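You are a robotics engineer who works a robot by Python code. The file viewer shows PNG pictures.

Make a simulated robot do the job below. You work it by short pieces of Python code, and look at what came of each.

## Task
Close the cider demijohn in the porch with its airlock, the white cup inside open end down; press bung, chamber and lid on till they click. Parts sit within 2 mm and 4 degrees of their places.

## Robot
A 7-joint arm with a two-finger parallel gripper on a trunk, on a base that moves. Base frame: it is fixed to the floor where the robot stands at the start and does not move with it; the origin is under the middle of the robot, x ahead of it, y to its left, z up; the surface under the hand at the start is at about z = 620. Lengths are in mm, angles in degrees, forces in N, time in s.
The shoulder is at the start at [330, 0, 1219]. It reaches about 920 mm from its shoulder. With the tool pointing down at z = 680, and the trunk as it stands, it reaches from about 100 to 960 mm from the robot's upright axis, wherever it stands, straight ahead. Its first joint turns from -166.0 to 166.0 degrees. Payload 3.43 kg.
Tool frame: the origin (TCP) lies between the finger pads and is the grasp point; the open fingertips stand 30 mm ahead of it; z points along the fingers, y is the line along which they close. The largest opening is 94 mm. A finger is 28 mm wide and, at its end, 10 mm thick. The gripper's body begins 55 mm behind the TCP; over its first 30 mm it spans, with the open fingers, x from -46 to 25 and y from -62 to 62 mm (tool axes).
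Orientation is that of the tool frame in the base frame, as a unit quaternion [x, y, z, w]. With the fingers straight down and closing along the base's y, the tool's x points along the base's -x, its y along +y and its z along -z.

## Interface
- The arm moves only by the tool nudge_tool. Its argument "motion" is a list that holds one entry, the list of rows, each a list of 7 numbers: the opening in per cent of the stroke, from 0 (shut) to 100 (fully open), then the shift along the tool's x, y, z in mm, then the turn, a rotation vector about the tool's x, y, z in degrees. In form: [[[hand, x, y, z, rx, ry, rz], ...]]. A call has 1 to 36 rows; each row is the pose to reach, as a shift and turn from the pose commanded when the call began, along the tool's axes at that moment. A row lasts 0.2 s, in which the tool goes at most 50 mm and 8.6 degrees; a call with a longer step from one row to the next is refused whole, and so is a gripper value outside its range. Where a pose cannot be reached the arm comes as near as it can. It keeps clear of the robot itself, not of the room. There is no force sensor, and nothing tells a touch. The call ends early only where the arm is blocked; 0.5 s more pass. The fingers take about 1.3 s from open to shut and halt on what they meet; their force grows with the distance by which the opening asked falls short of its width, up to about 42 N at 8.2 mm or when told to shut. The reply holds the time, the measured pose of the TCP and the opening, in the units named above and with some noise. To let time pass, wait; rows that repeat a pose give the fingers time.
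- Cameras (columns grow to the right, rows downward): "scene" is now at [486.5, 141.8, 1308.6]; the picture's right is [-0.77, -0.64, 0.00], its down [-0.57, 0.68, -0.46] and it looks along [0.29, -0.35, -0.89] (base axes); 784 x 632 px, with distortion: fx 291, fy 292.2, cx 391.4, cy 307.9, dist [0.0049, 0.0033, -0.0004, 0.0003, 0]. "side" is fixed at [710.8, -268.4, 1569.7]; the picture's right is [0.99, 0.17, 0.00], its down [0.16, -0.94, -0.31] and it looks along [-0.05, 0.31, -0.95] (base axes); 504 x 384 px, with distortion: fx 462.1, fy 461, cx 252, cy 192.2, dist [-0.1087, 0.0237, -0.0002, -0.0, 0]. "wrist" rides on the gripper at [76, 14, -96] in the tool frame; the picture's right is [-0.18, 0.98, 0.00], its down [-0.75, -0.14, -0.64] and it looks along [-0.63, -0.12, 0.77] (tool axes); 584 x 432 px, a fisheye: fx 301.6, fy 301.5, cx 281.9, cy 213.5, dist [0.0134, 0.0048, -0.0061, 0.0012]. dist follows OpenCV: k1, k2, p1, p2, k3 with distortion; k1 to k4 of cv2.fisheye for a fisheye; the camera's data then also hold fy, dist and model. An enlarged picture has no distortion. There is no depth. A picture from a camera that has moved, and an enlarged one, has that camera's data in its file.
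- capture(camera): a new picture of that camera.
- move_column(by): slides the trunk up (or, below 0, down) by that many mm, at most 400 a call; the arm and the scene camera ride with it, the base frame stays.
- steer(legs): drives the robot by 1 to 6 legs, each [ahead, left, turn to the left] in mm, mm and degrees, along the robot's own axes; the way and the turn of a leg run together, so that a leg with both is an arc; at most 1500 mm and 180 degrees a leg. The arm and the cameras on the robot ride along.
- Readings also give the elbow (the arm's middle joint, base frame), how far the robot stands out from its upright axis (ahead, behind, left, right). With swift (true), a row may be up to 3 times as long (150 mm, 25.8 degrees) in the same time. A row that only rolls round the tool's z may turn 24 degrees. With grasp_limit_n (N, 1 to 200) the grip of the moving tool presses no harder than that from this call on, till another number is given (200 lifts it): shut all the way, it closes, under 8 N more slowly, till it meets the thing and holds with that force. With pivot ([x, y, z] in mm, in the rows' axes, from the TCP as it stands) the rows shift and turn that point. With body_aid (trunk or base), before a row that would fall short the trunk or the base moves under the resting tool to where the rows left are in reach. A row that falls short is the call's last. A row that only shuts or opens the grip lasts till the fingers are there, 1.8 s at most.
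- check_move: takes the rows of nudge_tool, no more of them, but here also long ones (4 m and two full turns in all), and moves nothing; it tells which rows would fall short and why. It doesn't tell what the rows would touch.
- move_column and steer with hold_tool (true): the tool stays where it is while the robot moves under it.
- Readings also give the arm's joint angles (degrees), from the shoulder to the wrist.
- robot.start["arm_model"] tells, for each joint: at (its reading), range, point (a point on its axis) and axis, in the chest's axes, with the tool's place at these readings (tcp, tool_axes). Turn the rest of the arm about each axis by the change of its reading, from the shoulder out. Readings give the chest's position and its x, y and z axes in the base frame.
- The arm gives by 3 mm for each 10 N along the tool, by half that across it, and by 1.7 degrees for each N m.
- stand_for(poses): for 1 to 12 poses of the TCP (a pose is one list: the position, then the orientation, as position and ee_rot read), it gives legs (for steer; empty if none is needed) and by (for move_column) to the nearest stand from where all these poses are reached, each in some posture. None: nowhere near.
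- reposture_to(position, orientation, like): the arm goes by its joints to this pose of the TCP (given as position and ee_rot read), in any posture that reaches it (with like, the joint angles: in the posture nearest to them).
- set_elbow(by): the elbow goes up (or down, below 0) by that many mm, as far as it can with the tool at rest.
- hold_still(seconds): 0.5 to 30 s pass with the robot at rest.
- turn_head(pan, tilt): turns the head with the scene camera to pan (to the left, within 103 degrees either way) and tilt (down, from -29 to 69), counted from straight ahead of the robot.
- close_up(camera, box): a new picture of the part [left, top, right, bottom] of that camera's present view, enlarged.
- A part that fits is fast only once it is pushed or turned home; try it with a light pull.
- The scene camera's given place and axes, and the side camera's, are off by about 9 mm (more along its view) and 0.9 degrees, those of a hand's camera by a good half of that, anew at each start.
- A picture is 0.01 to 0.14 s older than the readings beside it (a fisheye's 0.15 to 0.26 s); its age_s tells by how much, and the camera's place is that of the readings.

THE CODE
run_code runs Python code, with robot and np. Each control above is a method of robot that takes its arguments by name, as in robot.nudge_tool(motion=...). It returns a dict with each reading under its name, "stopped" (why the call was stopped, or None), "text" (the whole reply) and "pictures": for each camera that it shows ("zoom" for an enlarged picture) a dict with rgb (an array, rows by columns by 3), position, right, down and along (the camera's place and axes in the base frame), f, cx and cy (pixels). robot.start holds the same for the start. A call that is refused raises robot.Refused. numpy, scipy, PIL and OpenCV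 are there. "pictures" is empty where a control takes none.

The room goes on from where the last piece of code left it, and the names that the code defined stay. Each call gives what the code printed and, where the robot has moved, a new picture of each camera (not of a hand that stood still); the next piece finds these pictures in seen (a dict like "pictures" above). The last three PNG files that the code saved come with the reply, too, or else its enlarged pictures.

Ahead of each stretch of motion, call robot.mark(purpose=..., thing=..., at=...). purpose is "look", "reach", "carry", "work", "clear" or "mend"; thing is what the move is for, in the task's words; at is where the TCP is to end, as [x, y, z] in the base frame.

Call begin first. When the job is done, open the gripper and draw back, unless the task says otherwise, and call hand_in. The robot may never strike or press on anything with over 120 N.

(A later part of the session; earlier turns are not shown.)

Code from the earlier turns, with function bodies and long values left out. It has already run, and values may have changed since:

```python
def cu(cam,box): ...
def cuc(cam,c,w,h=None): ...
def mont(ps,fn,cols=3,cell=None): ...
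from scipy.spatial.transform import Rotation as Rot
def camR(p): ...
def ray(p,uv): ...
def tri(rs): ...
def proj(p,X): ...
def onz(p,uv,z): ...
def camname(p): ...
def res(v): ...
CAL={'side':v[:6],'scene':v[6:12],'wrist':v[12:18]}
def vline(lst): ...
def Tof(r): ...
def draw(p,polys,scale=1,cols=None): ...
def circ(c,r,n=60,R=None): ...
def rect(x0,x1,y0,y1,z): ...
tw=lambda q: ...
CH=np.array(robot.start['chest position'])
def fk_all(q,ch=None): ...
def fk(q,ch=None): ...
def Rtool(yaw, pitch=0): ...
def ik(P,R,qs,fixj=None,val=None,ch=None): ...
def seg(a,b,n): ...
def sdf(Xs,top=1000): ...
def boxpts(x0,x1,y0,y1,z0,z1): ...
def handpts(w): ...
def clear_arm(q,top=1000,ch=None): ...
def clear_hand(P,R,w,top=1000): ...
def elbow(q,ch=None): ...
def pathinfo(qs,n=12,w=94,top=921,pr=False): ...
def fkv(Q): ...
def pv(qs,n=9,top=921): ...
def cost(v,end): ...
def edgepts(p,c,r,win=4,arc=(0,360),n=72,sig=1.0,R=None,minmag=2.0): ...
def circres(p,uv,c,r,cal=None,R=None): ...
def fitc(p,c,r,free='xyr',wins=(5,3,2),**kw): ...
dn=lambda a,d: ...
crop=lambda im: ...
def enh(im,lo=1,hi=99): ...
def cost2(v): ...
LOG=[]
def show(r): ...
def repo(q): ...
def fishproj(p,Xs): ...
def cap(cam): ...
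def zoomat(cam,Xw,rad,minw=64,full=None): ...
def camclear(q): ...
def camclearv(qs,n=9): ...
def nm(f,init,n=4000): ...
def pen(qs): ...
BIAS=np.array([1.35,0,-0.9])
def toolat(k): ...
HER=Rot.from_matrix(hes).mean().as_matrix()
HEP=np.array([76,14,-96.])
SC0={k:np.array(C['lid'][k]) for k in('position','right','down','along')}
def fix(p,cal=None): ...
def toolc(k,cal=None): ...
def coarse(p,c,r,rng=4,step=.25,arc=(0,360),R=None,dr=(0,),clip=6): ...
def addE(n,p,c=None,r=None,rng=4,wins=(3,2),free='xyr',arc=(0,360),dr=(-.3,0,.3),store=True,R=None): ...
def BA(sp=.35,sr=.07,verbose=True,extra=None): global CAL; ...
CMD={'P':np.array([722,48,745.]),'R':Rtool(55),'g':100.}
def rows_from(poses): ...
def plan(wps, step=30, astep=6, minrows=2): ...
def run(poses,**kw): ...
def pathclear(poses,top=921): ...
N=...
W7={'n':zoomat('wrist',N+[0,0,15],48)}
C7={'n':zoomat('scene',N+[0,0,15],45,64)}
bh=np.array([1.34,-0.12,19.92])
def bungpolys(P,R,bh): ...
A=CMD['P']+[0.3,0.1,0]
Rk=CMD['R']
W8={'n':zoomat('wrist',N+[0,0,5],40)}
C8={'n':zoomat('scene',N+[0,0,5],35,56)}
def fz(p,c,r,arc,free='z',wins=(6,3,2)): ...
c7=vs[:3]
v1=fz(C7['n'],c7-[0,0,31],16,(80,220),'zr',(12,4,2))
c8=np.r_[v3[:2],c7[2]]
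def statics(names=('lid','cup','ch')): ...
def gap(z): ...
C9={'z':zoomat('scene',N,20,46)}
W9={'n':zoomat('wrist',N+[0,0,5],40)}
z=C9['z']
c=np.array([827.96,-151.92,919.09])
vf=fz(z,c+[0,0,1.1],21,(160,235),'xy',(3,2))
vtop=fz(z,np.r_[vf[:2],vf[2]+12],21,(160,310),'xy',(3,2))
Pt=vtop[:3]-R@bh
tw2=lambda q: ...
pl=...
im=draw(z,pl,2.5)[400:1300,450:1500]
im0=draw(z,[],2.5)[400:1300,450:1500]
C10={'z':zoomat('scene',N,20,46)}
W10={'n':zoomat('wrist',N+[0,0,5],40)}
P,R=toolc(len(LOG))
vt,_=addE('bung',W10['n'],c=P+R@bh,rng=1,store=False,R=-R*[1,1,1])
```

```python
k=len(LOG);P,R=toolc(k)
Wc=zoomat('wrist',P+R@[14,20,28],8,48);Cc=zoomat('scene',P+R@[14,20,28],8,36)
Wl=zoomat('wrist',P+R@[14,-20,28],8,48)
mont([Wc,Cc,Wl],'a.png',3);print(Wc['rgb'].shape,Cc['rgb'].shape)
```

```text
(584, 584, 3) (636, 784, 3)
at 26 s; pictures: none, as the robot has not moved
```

View /workdir/runs/start0/a.png

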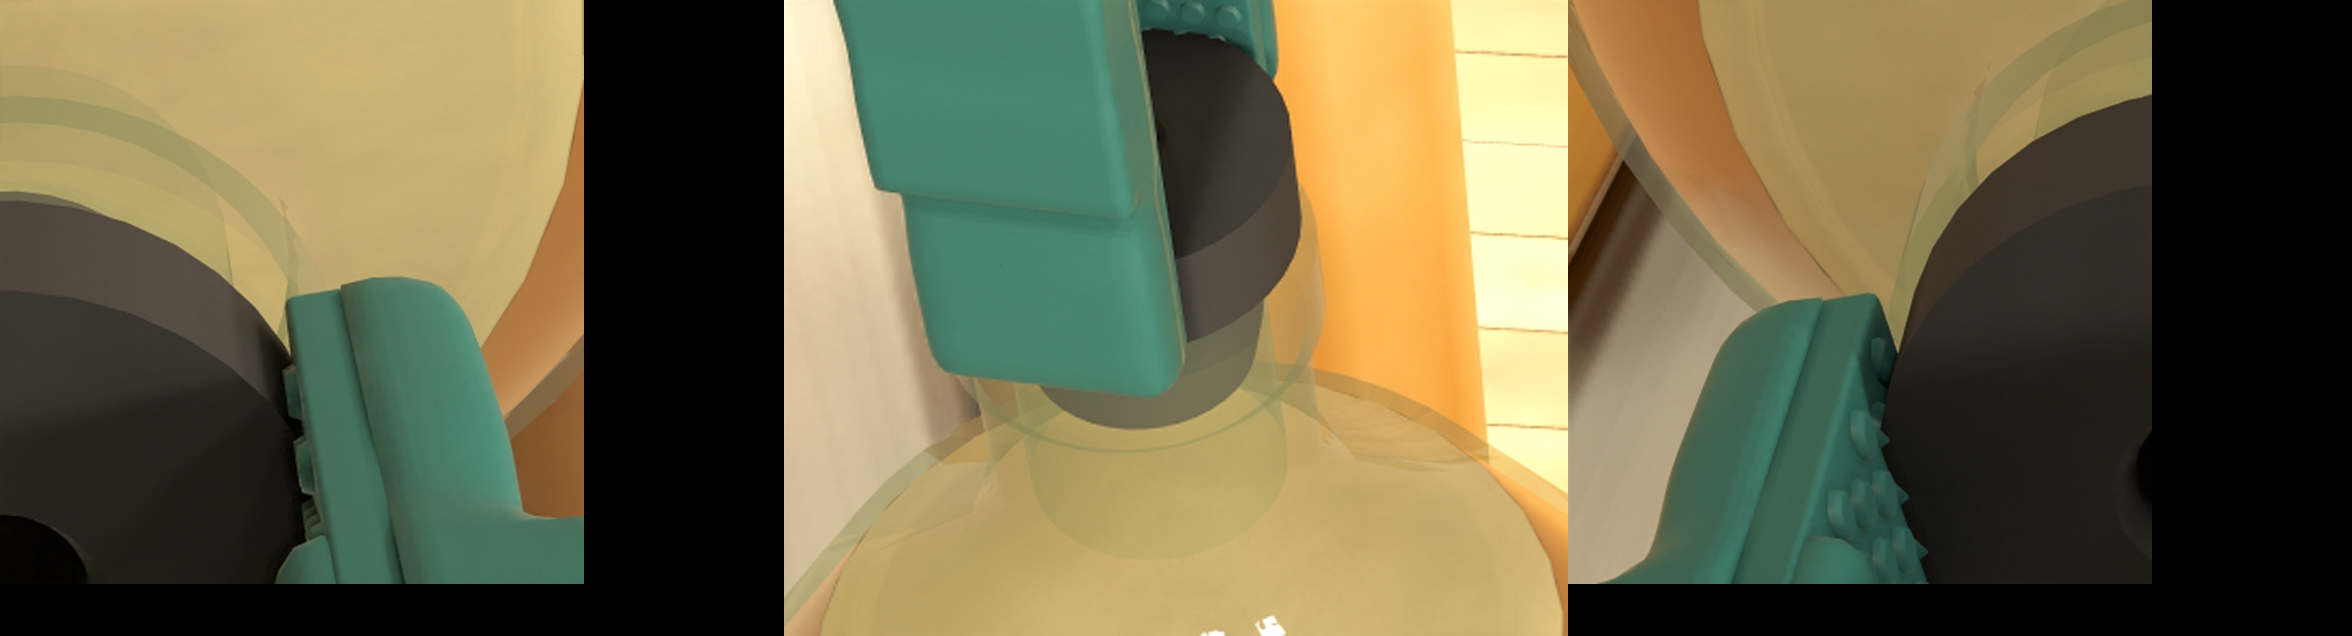

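```python
ims=[]
Bw=P+R@[1.35,-0.11,19.92]
vs_,_=addE('bung',Cc,c=Bw,rng=3,arc=(160,320),store=False,dr=(0,),free='xy')
sh=Bw-vs_[:3];print(sh)
o1,d1=ray(fix(Wc),(286,297));o2,d2=ray(fix(Cc),(403,358))
x,e=tri([(o1,d1),(o2+sh,d2)]);print((x-P)@R,e)
o,d=ray(fix(Wl),(1878-1568,291));
for zt in(29.7,31,32,33):
    f=lambda o,d:(lambda ot,dt:ot+dt*(zt-ot[2])/dt[2])((o-P)@R,d@R)
    print(zt,f(o1,d1),f(o,d))
```

```text
bung scene 10 [ 825.49 -151.15  934.79   21.01] (49, 52, 0.35)
[-0.36 -0.5   0.  ]
[13.33 19.83 31.51] [0.48 0.48]
29.7 [13.7  19.74 29.7 ] [ 13.69 -19.64  29.7 ]
31 [13.05 19.77 31.  ] [ 13.04 -20.03  31.  ]
32 [12.55 19.8  32.  ] [ 12.54 -20.33  32.  ]
33 [12.05 19.82 33.  ] [ 12.04 -20.63  33.  ]
at 26 s; pictures: none, as the robot has not moved
```

```python
robot.mark(purpose='mend',thing='bung',at=[827.2,-151.2,957.5])
r=run([(np.r_[A[:2],953.4],Rk,0),(np.r_[A[:2],953.4],Rk,53),(np.r_[A[:2],957.5],Rk,53)])
ims=[];C11={'z':zoomat('scene',N,20,46)};gap(C11['z'])
W11={'n':zoomat('wrist',N+[0,0,5],40)};P,R=toolc(len(LOG));vt,_=addE('bung',W11['n'],c=P+R@(bh+[0,0,4.5]),rng=3,store=False,R=-R*[1,1,1]);print('in hand',(vt[:3]-P)@R)
mont([C10['z']['rgb'][150:550,200:650],C11['z']['rgb'][150:550,200:650],W11['n']['rgb'][100:500,80:530]],'a.png',3)
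```

```text
{'stopped': None, 'time_s': 27.0, 'position': [827.1, -150.5, 957.9], 'ee_rot': [-0.26, 0.966, 0.001, 0.001], 'width': 49.8, 'joint angles': [64.3, 81.2, -91.3, 109.6, 81.3, -91.6, 15.1], 'elbow': [525.1, -315.1, 1160.3], 'chest position': [329.3, 0.9, 1217.8]}
cmd [ 827.22 -151.34  957.5 ] fk-cmd [-0.73 -0.34  1.44] [ 0.13 -0.09  0.18] arm clear [187. 101.  52.]
[]
[ 826.75 -151.48  884.9    15.97] (72, 72, 0.21)
[ 826.75 -151.48  919.01   23.  ] (60, 63, 0.3)
[ 826.75 -151.48  919.21   21.  ] (40, 62, 0.67)
[ 826.75 -151.48  901.48   13.8 ] (33, 66, 0.68)
gap 0.1967721030445091 plug -17.60876395057585
bung wrist 11 [ 824.85 -151.49  934.51   20.64] (69, 70, 0.21)
in hand [ 1.39  0.96 24.42]
at 27 s; pictures: scene, wrist, side, a.png
```

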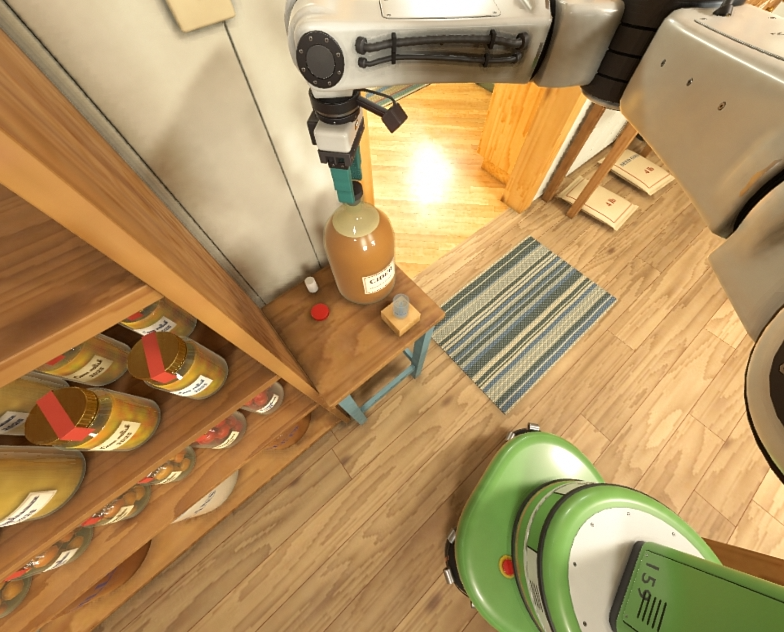

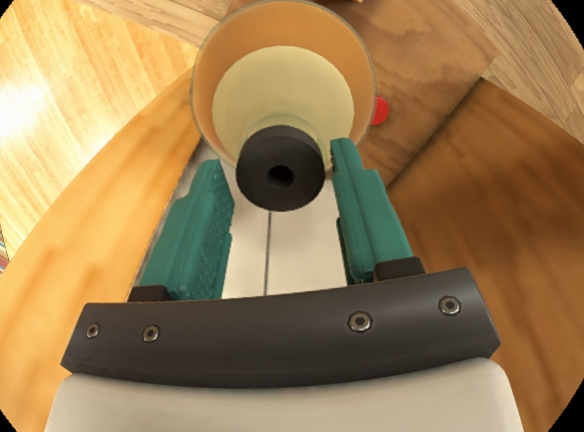

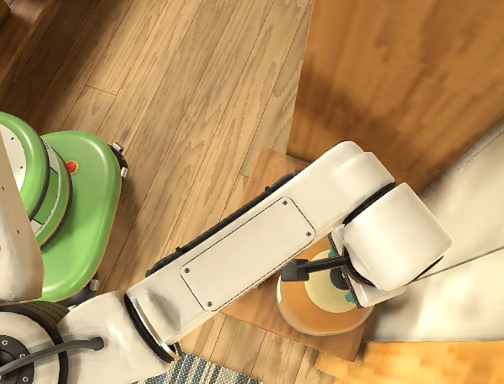

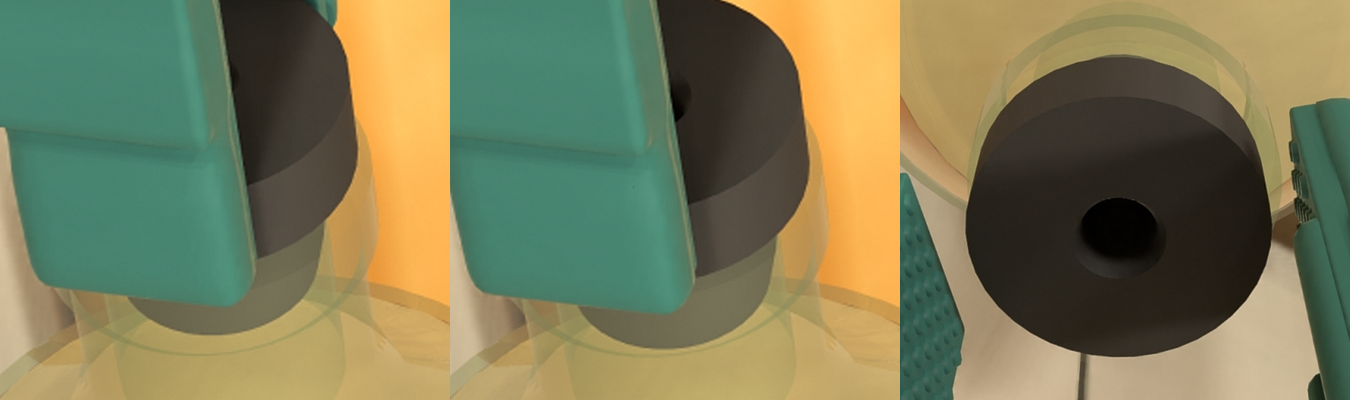

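```python
def inhand(z,c0,r0,free='xyz',arc=(0,360),rng=2):
    P,R=toolc(z['stop']);c,_=coarse(z,P+R@c0,r0,rng,arc=arc,dr=(-.4,0,.4)) if rng else (P+R@c0,0)
    v,uv,i=fitc(z,c,r0,free,(4,3,2),arc=arc,R=R*[1,-1,-1] if False else None);o=(v[:3]-P)@R;print('in hand',o,v[3],i);return o
o=inhand(W11['n'],np.array([.1,.7,26.5]),21.0)
robot.mark(purpose='work',thing='bung',at=[827,-150.8,956])
A=CMD['P']+Rk@np.array([0,o[1],0])
r=run([(np.r_[A[:2],956],Rk,53),(np.r_[A[:2],956],Rk,0)]+[(np.r_[A[:2],z],Rk,0) for z in (953,949,945.5,945.5)])
ims=[];C12={'z':zoomat('scene',N,20,46)};gap(C12['z'])
W12={'n':zoomat('wrist',N+[0,0,5],40)};inhand(W12['n'],np.array([.1,0,25]),21.0)
mont([C11['z']['rgb'][150:550,200:650],C12['z']['rgb'][150:550,200:650],W12['n']['rgb'][100:500,80:530]],'a.png',3)
```

```text
in hand [ 0.17  0.71 26.35] 21.0 (70, 70, 0.25)
{'stopped': None, 'time_s': 28.7, 'position': [826.9, -149.7, 956.3], 'ee_rot': [-0.26, 0.966, 0.0, 0.001], 'width': 38.0, 'joint angles': [64.2, 80.7, -91.5, 109.5, 80.7, -91.6, 15.2], 'elbow': [521.7, -312.6, 1157.0], 'chest position': [330.5, -0.3, 1218.3]}
cmd [ 826.87 -150.72  945.5 ] fk-cmd [-0.08 -0.23 11.03] [ 0.06 -0.11  0.09] arm clear [186. 101.  48.]
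[]
[ 827.84 -151.94  884.9    15.97] (72, 72, 0.23)
[ 827.84 -151.94  919.09   23.  ] (57, 63, 0.17)
[ 827.84 -151.94  919.37   21.  ] (57, 72, 0.6)
[ 827.84 -151.94  901.48   13.8 ] (55, 72, 0.62)
gap 0.2743998926293898 plug -17.605419620644284
in hand [ 1.05 -0.14 24.48] 21.0 (55, 59, 0.38)
at 29 s; pictures: scene, wrist, side, a.png
```

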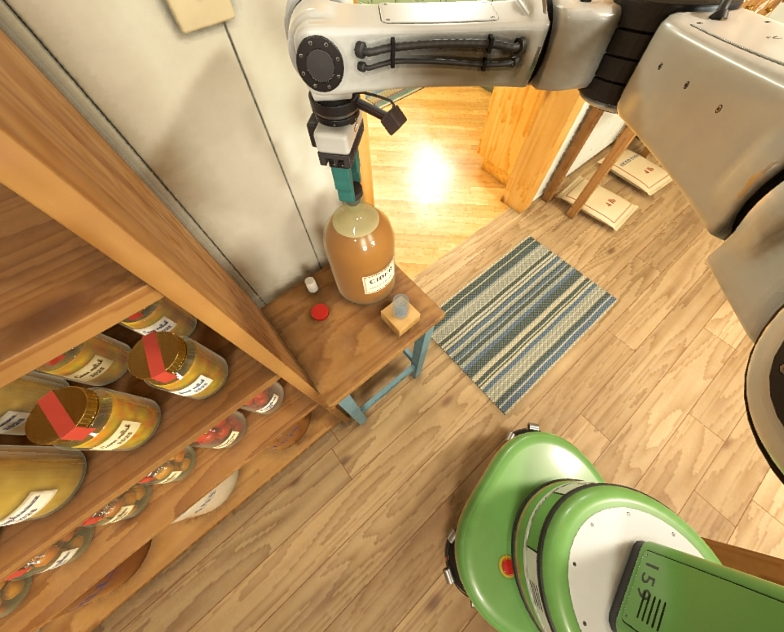

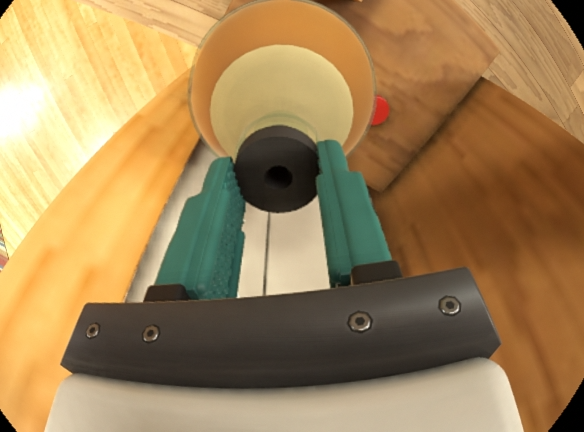

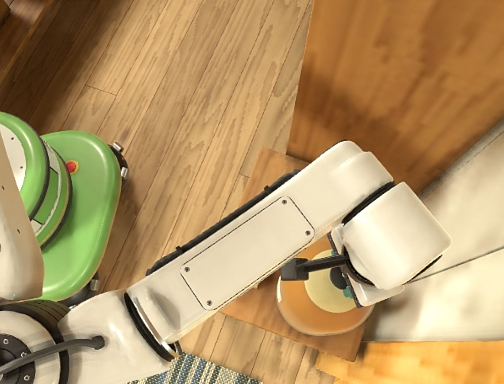

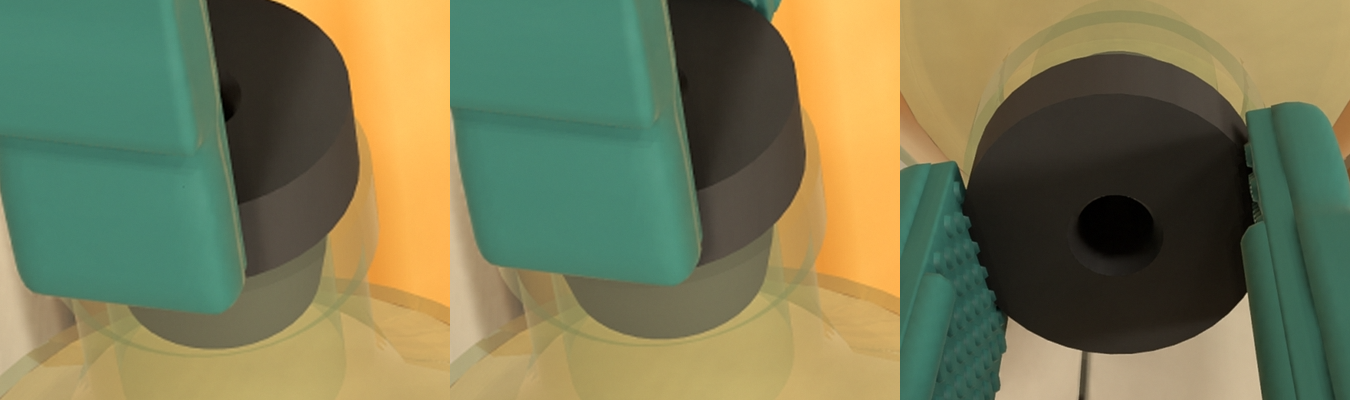

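```python
r=run([(np.r_[A[:2],z],Rk,0) for z in (950,955,959,959)])
ims=[];C13={'z':zoomat('scene',N,20,46)};gap(C13['z'])
W13={'n':zoomat('wrist',N+[0,0,5],40)};inhand(W13['n'],np.array([1,0,24.5]),21.0)
mont([C12['z']['rgb'][150:550,200:650],C13['z']['rgb'][150:550,200:650],W13['n']['rgb'][100:500,80:530]],'a.png',3)
```

```text
{'stopped': None, 'time_s': 29.8, 'position': [827.7, -150.0, 958.6], 'ee_rot': [-0.26, 0.966, 0.001, 0.001], 'width': 38.0, 'joint angles': [64.2, 80.9, -91.0, 109.6, 81.1, -92.0, 15.2], 'elbow': [523.8, -314.7, 1156.3], 'chest position': [329.6, 0.5, 1216.8]}
cmd [ 826.87 -150.72  959.  ] fk-cmd [-0.13 -0.21 -0.71] [ 0.1  -0.08  0.13] arm clear [186. 101.  53.]
[]
[ 826.73 -151.46  884.9    15.97] (72, 72, 0.19)
[ 826.73 -151.46  919.02   23.  ] (49, 55, 0.19)
[ 826.73 -151.46  920.94   21.  ] (3, 5, 0.32)
[ 826.73 -151.46  900.68   13.8 ] (25, 33, 0.55)
gap 1.923385950953616 plug -18.402125935440836
in hand [ 1.04 -0.18 24.56] 21.0 (55, 62, 0.33)
at 30 s; pictures: scene, wrist, side, a.png
```

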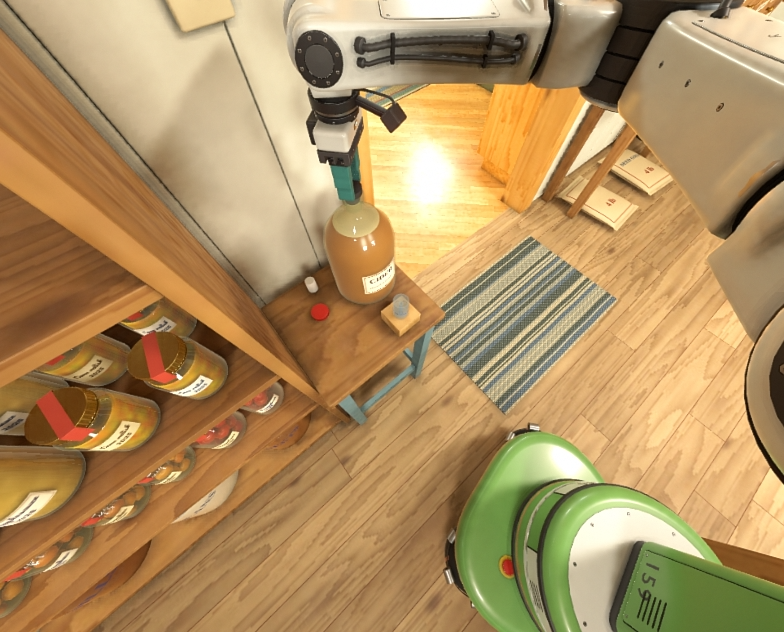

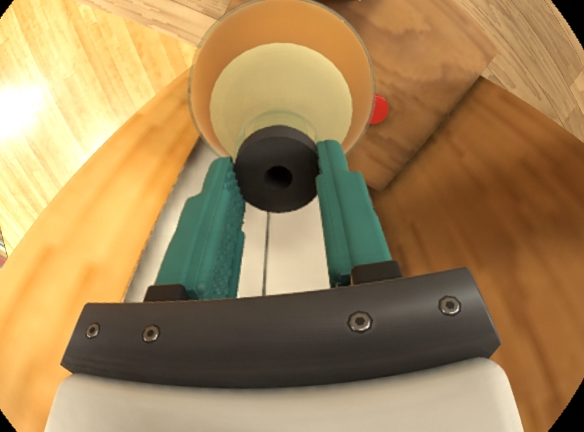

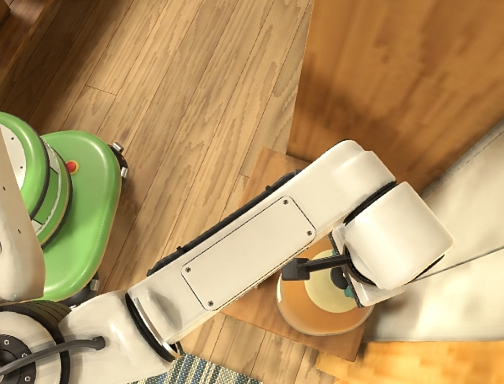

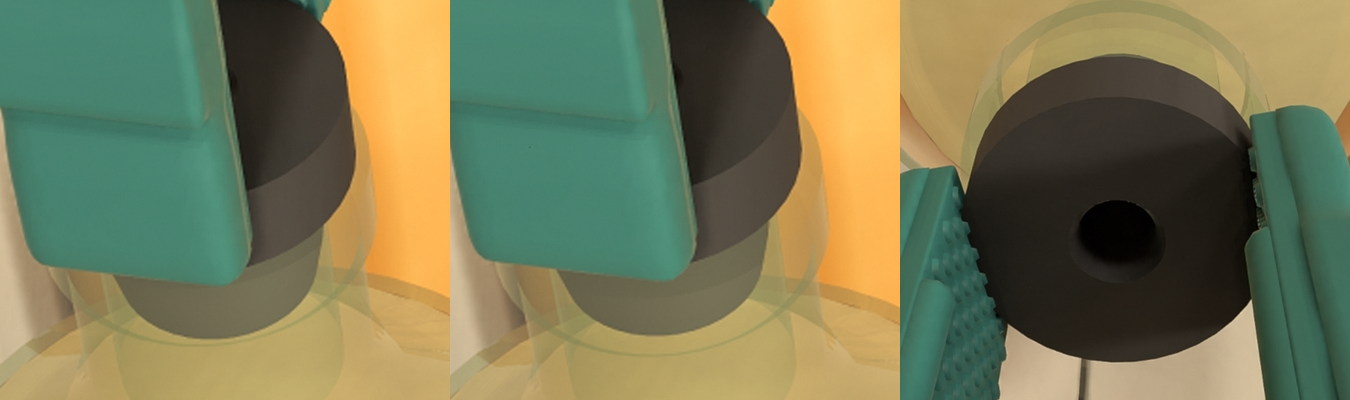

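```python
def fix(p,cal=None):
    cal=cal or CAL;c=cal[p['cam']]
    if p['cam']=='wrist':
        k=p.get('stop',len(LOG));P,R=toolc(k,cal);pos=P+R@HEP;R=R@HER
    elif p['cam']=='scene': pos=SC0['position']+p.get('sh',np.zeros(3));R=camR(SC0)
    else: pos=np.array(p['position']);R=camR(p)
    Uu,_,Vt=np.linalg.svd(R);R=Uu@Vt
    q=dict(p);q['position']=pos+R@c[:3];q['right'],q['down'],q['along']=(R@Rot.from_rotvec(np.radians(c[3:])).as_matrix()).T
    return q
import io,contextlib
def quiet(f,*a,**k):
    with contextlib.redirect_stdout(io.StringIO()):return f(*a,**k)
for k,z,w in((7,C7['n'],W7['z']),(8,C8['z'],W8['n']),(9,C9['z'],W9['n']),(10,C10['z'],W10['n']),(11,C11['z'],W11['n']),(12,C12['z'],W12['n']),(13,C13['z'],W13['n'])):
    v3=quiet(fz,z,np.r_[827.5,-152,v1[2]],v1[3],(80,220),'xy',(14,4,2))
    rr=LOG[k-1];pf=fk(np.array(rr['joint angles']))[0]+BIAS
    cz=919.08+(43 if k==7 else 13)
    c,_=coarse(z,np.r_[v3[:2],cz],21,3,.2,arc=(160,320));vb_,uv,i=fitc(z,c,21,'xy',(3,2),arc=(160,320))
    print(k,z['position'],rr['chest axes'][0][2],'bore',v3[:2],'bung-bore at z',cz,vb_[:2]-v3[:2],i,'fk',pf,'read',rr['position'])
mont([enh(w['rgb'][60:330,100:500],25,99) for w in(W9['n'],W10['n'],W11['n'],W12['n'],W13['n'])],'a.png',3)
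```

```text
7 [ 486.5  141.6 1309.3] -0.0001 bore [ 826.14 -151.03] bung-bore at z 962.08 [ 0.84 -1.55] (47, 52, 0.29) fk [ 826.68 -151.57  982.21] read [826.7, -150.6, 983.5]
8 [ 485.8  141.8 1307.3] 0.0004 bore [ 828.08 -152.29] bung-bore at z 932.08 [0.09 0.09] (48, 56, 0.3) fk [ 827.56 -150.52  953.37] read [827.0, -150.7, 952.2]
9 [ 485.1  142.  1307.8] 0.001 bore [ 827.96 -151.92] bung-bore at z 932.08 [0.07 0.18] (49, 54, 0.33) fk [ 828.12 -151.32  952.17] read [827.0, -150.7, 952.2]
10 [ 486.6  141.6 1306.7] -0.0002 bore [ 828.17 -152.64] bung-bore at z 932.08 [ 1.37 -2.13] (52, 60, 0.39) fk [ 826.21 -150.93  956.31] read [826.6, -150.3, 954.0]
11 [ 486.6  141.6 1307. ] -0.0002 bore [ 827.99 -152.52] bung-bore at z 932.08 [-0.53 -0.27] (61, 64, 0.32) fk [ 826.49 -151.67  960.34] read [827.1, -150.5, 957.9]
12 [ 485.5  141.8 1307.8] 0.0006 bore [ 827.84 -151.94] bung-bore at z 932.08 [-0.54  0.07] (50, 54, 0.26) fk [ 826.79 -150.95  956.53] read [826.9, -149.7, 956.3]
13 [ 486.6  141.5 1306.9] -0.0002 bore [ 828.04 -152.57] bung-bore at z 932.08 [ 2.15 -1.61] (49, 53, 0.42) fk [ 826.74 -150.94  960.69] read [827.7, -150.0, 958.6]
at 30 s; pictures: a.png
```

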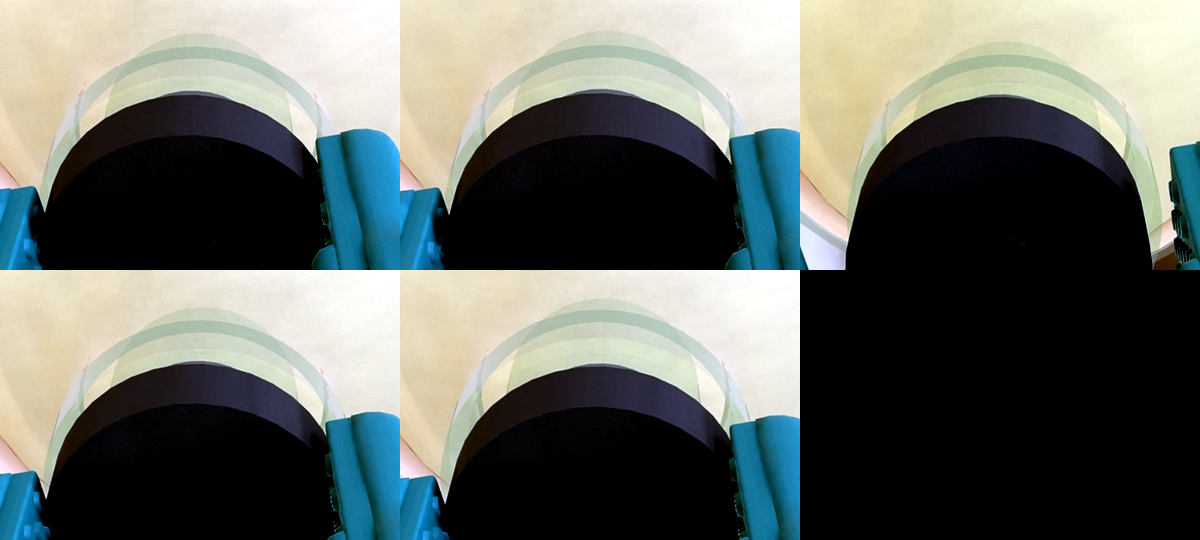

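```python
def fix(p,cal=None):
    cal=cal or CAL;c=cal[p['cam']]
    if p['cam']=='wrist':
        k=p.get('stop',len(LOG));P,R=toolc(k,cal);pos=P+R@HEP;R=R@HER
    else: pos=np.array(p['position']);R=camR(p)
    Uu,_,Vt=np.linalg.svd(R);R=Uu@Vt
    q=dict(p);q['position']=pos+R@c[:3];q['right'],q['down'],q['along']=(R@Rot.from_rotvec(np.radians(c[3:])).as_matrix()).T
    return q
SCP={}
def toolat(k):
    r=([robot.start]+LOG)[k];ch=CH.copy();Rc=np.eye(3)
    if k in SCP:
        d=SCP[k]-SC0['position'];ch=ch+[d[0],0,d[2]-.25*d[0]*0];Rc=np.array(r['chest axes']).T@np.array(robot.start['chest axes'])
    p,R=fk(np.array(r['joint angles']),np.zeros(3));return ch+Rc@p+BIAS,Rc@R
def run(poses,**kw):
    r=robot.nudge_tool(motion=[rows_from(poses)],**kw);show(r)
    CMD.update(P=np.array(poses[-1][0],float),R=poses[-1][1],g=poses[-1][2])
    sp=r['pictures'].get('scene') or cap('scene');SCP[len(LOG)]=np.array(sp['position'])
    P,R=toolat(len(LOG));print('cmd',CMD['P'],'fk-cmd',P-CMD['P'],np.degrees(Rot.from_matrix(R@CMD['R'].T).as_rotvec()),'arm clear',clear_arm(np.array(r['joint angles'])).round(),'scenecam',sp['position'],'pitch',r['chest axes'][0][2])
    return r
def bungstate(z,dz=0):
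    v3=quiet(fz,z,np.r_[826.6,-151.4,v1[2]],v1[3],(80,220),'xy',(10,4,2));cz=931.08+dz
    c,_=coarse(z,np.r_[v3[:2],cz],21,4,.2,arc=(160,320));vb_,uv,i=fitc(z,c,21,'xy',(3,2),arc=(160,320));d=vb_[:2]-v3[:2]
    print('bore',v3[:2],'lift (if centred)',round(dz+(d@[.755,-.656])/1.15,2),'sideways',round(d@[.656,.755],2),i)
for z in(C8['z'],C9['z'],C10['z'],C11['z'],C12['z'],C13['z']):bungstate(z)
robot.mark(purpose='mend',thing='bung',at=[826.9,-150.7,964])
r=run([(np.r_[A[:2],z],Rk,0) for z in (961.5,964)])
C14={'z':zoomat('scene',N,20,46)};bungstate(C14['z'],6)
```

```text
bore [ 826.74 -151.55] lift (if centred) 0.85 sideways 0.15 (47, 56, 0.27)
bore [ 826.76 -151.53] lift (if centred) 0.86 sideways 0.15 (50, 55, 0.38)
bore [ 826.7  -151.55] lift (if centred) 2.86 sideways -0.65 (52, 60, 0.38)
bore [ 826.8  -151.59] lift (if centred) 0.59 sideways -0.5 (61, 64, 0.26)
bore [ 826.75 -151.6 ] lift (if centred) 0.53 sideways -0.33 (51, 55, 0.3)
bore [ 826.79 -151.67] lift (if centred) 3.11 sideways 0.24 (49, 52, 0.38)
{'stopped': None, 'time_s': 30.7, 'position': [826.1, -149.9, 963.2], 'ee_rot': [-0.26, 0.966, 0.001, 0.001], 'width': 38.0, 'joint angles': [64.2, 81.4, -91.3, 109.7, 81.5, -91.5, 15.4], 'elbow': [521.6, -313.1, 1166.1], 'chest position': [330.7, 0.7, 1220.9]}
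cmd [ 826.87 -150.72  964.  ] fk-cmd [-0.12  0.48 -0.5 ] [ 0.18 -0.11  0.08] arm clear [186. 101.  53.] scenecam [ 486.6  141.6 1310.7] pitch -0.0002
bore [ 826.79 -151.55] lift (if centred) 7.31 sideways 0.17 (50, 54, 0.23)
at 31 s; pictures: scene, wrist, side, 153_zoom.png
```

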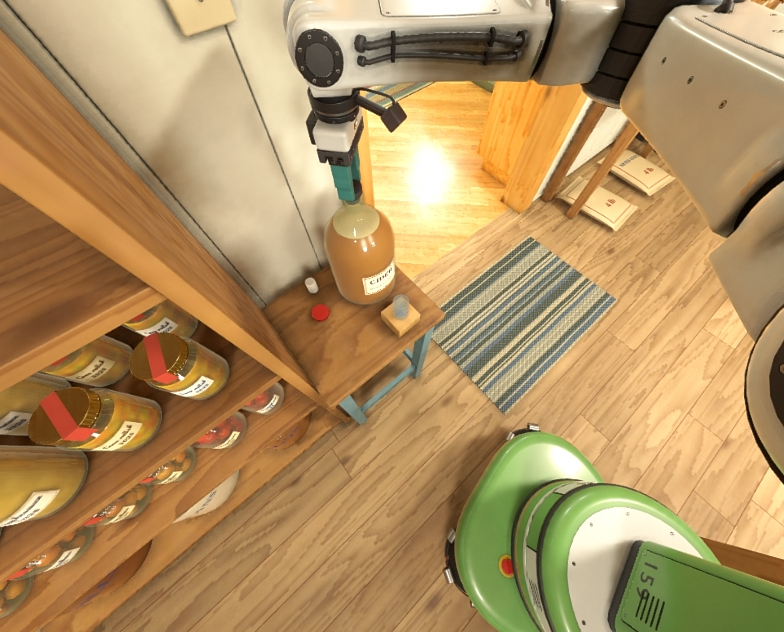

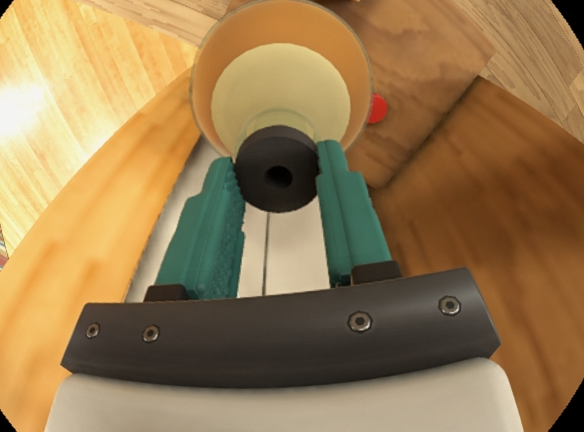

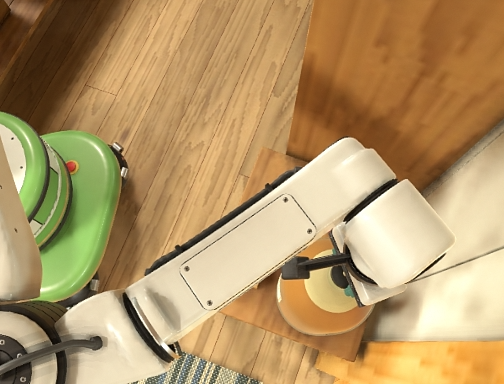

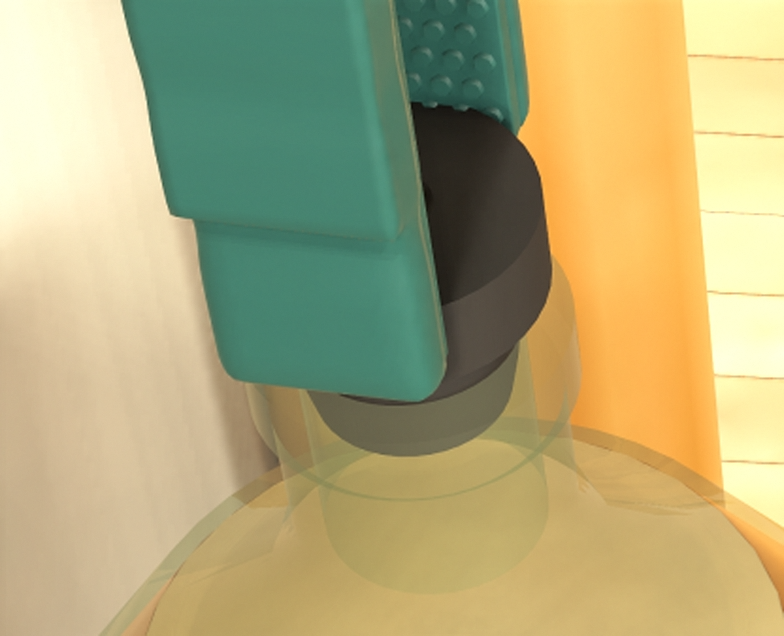

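```python
robot.mark(purpose='work',thing='bung',at=[826.9,-150.7,956])
r=run([(np.r_[A[:2],z],Rk,0) for z in (961,957,953,949,945,941.5,939,939,939,939,939)])
C15={'z':zoomat('scene',N,20,46)};bungstate(C15['z'])
W15={'n':zoomat('wrist',N+[0,0,5],40)};inhand(W15['n'],np.array([1,0,24.5]),21.0)
mont([C12['z']['rgb'][150:550,200:650],C15['z']['rgb'][150:550,200:650],W15['n']['rgb'][100:500,80:530]],'a.png',3)
```

```text
{'stopped': None, 'time_s': 33.0, 'position': [827.6, -150.4, 956.0], 'ee_rot': [-0.262, 0.965, 0.0, 0.001], 'width': 38.0, 'joint angles': [64.1, 80.4, -91.8, 109.2, 80.3, -91.2, 14.9], 'elbow': [523.2, -310.9, 1158.9], 'chest position': [328.9, 0.4, 1220.5]}
cmd [ 826.87 -150.72  939.  ] fk-cmd [ 0.11  0.01 17.28] [ 0.17 -0.3   0.24] arm clear [186. 100.  45.] scenecam [ 485.1  141.9 1311.4] pitch 0.001
bore [ 826.78 -151.54] lift (if centred) 0.9 sideways 0.11 (48, 58, 0.29)
in hand [ 1.1  -0.13 24.06] 21.0 (53, 58, 0.37)
at 33 s; pictures: scene, wrist, side, a.png
```

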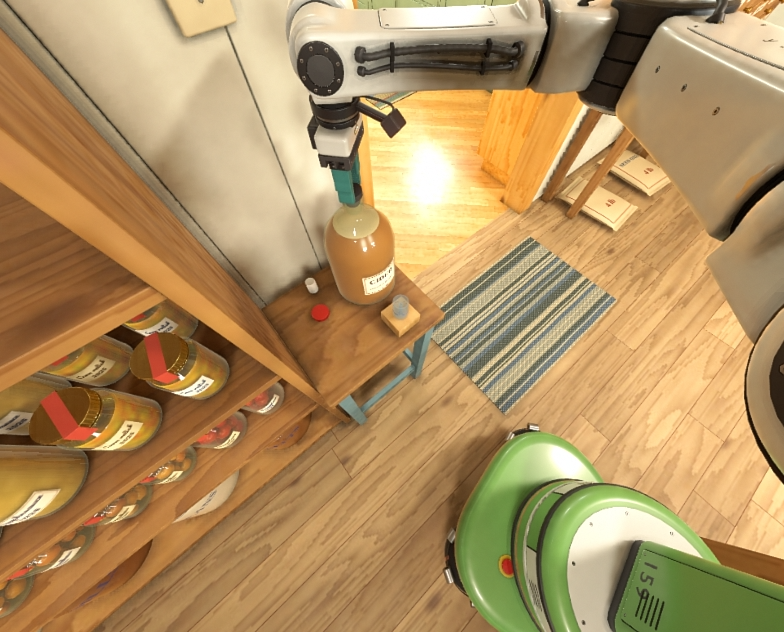

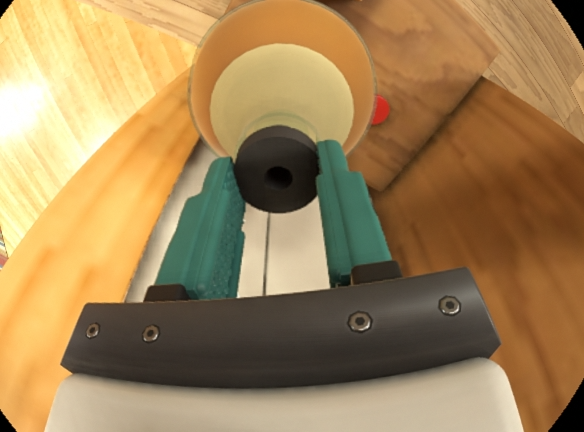

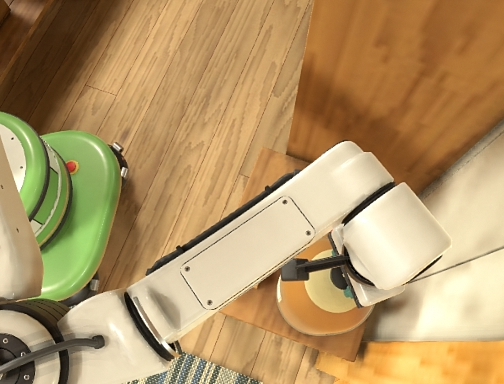

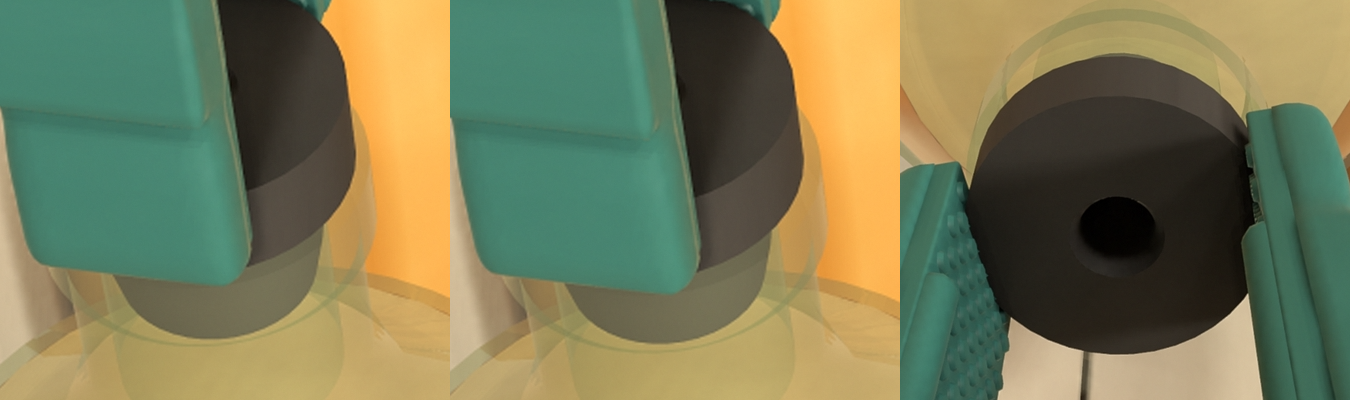

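```python
r=run([(np.r_[A[:2],z],Rk,0) for z in (943,948,952,954.5,955.3)])
C16={'z':zoomat('scene',N,20,46)};bungstate(C16['z'])
r=run([(np.r_[A[:2],z],Rk,0) for z in (955.3,955.3,955.3)],grasp_limit_n=1.5)
C17={'z':zoomat('scene',N,20,46)};bungstate(C17['z'])
if r['width']>40.3:
    r=run([(np.r_[A[:2],z],Rk,0) for z in (957,959,960.5)])
    C18={'z':zoomat('scene',N,20,46)};bungstate(C18['z'])
    W18={'n':zoomat('wrist',N+[0,0,5],40)};inhand(W18['n'],np.array([1,0,26]),21.0)
    mont([C15['z']['rgb'][150:550,200:650],C18['z']['rgb'][150:550,200:650],W18['n']['rgb'][100:500,80:530]],'a.png',3)
```

```text
{'stopped': None, 'time_s': 34.1, 'position': [827.6, -150.4, 956.1], 'ee_rot': [-0.262, 0.965, 0.0, 0.001], 'width': 38.0, 'joint angles': [64.3, 80.4, -91.7, 109.5, 80.4, -91.4, 15.1], 'elbow': [523.2, -310.9, 1158.9], 'chest position': [330.9, -1.2, 1220.1]}
cmd [ 826.87 -150.72  955.3 ] fk-cmd [-0.32 -0.19  0.2 ] [ 0.18 -0.15  0.12] arm clear [186. 102.  46.] scenecam [ 486.6  141.7 1310.4] pitch -0.0002
bore [ 826.75 -151.52] lift (if centred) 0.91 sideways 0.1 (52, 58, 0.36)
{'stopped': None, 'time_s': 35.1, 'position': [827.5, -150.5, 956.0], 'ee_rot': [-0.26, 0.966, 0.001, 0.0], 'width': 38.6, 'joint angles': [64.1, 80.5, -91.7, 109.4, 80.4, -91.6, 15.0], 'elbow': [523.2, -310.9, 1158.9], 'chest position': [330.8, -1.2, 1220.4]}
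cmd [ 826.87 -150.72  955.3 ] fk-cmd [0.02 0.01 1.01] [-0.06 -0.04  0.31] arm clear [185. 101.  46.] scenecam [ 486.5  141.6 1310.7] pitch -0.0002
bore [ 826.77 -151.49] lift (if centred) 0.85 sideways -0.18 (48, 55, 0.34)
at 35 s; pictures: scene, wrist, side, 165_zoom.png, 169_zoom.png
```

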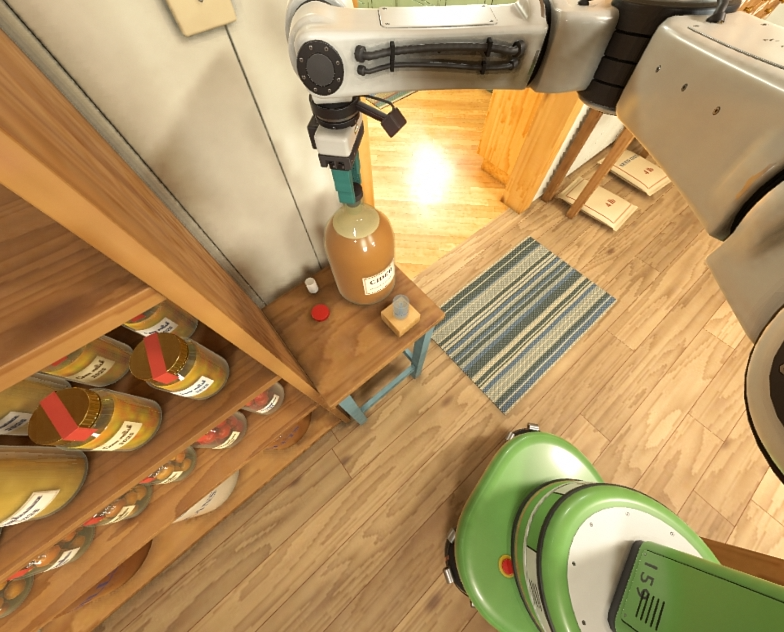

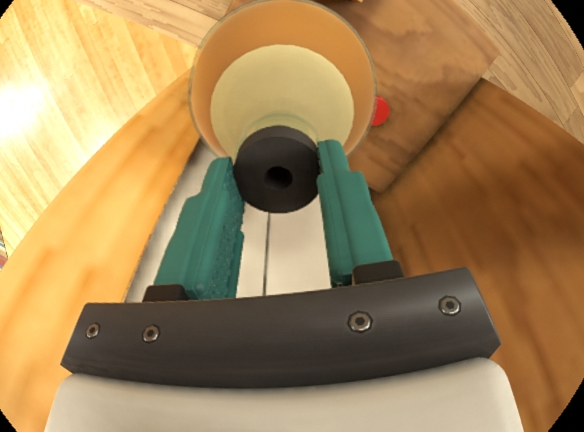

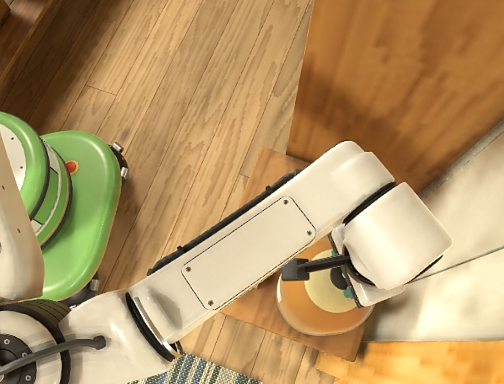

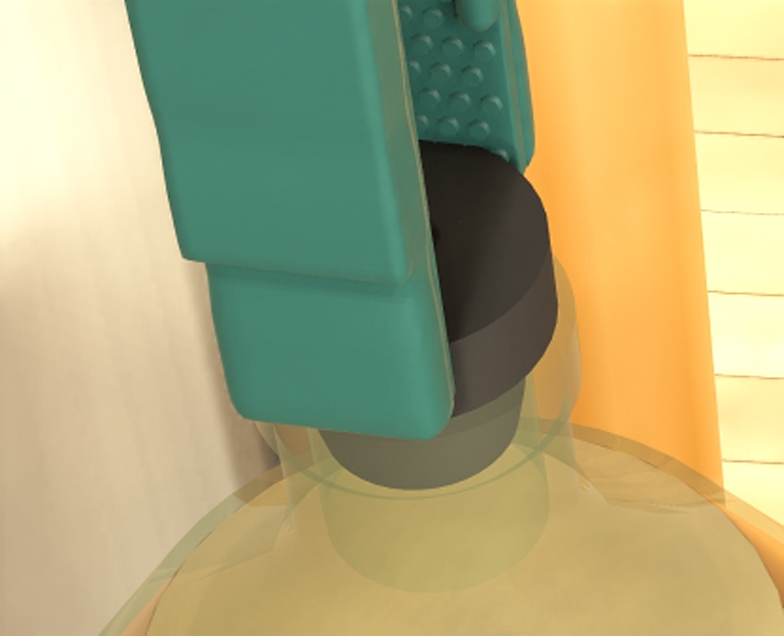

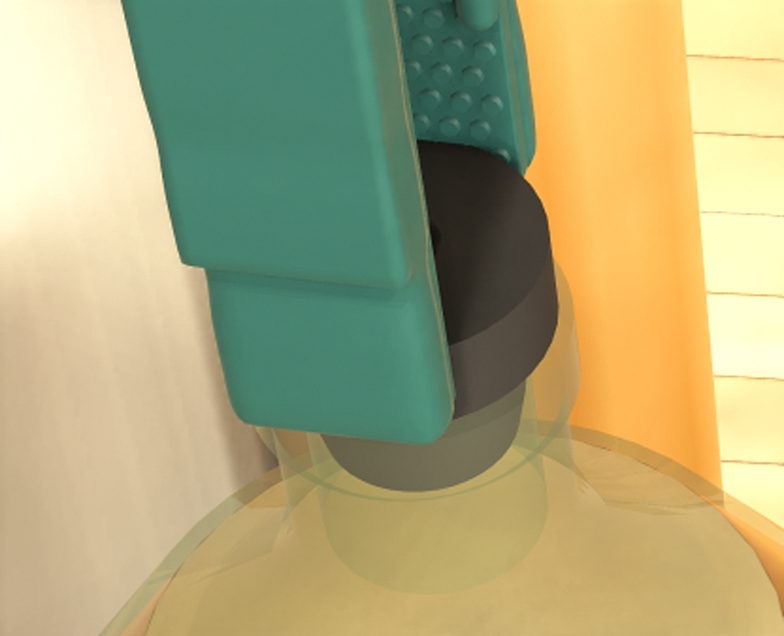

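```python
r=run([(np.r_[A[:2],z],Rk,0) for z in (957,959,960.5)])
C18={'z':zoomat('scene',N,20,46)};bungstate(C18['z'],2)
W18={'n':zoomat('wrist',N+[0,0,5],40)};inhand(W18['n'],np.array([1,0,26]),21.0)
mont([C15['z']['rgb'][150:550,200:650],C18['z']['rgb'][150:550,200:650],W18['n']['rgb'][100:500,80:530]],'a.png',3)
```

```text
{'stopped': None, 'time_s': 36.0, 'position': [826.6, -151.3, 960.7], 'ee_rot': [-0.26, 0.966, 0.001, 0.0], 'width': 38.6, 'joint angles': [64.1, 80.8, -91.2, 109.5, 80.9, -92.0, 15.1], 'elbow': [522.8, -312.6, 1160.1], 'chest position': [330.8, -1.3, 1220.4]}
cmd [ 826.87 -150.72  960.5 ] fk-cmd [-0.05 -0.09  0.48] [-0.04  0.01  0.25] arm clear [186. 101.  51.] scenecam [ 486.5  141.6 1310.7] pitch -0.0002
bore [ 826.7  -151.57] lift (if centred) 5.35 sideways -0.4 (48, 53, 0.39)
in hand [ 1.15 -0.11 23.95] 21.0 (56, 62, 0.33)
at 36 s; pictures: scene, wrist, side, a.png
```

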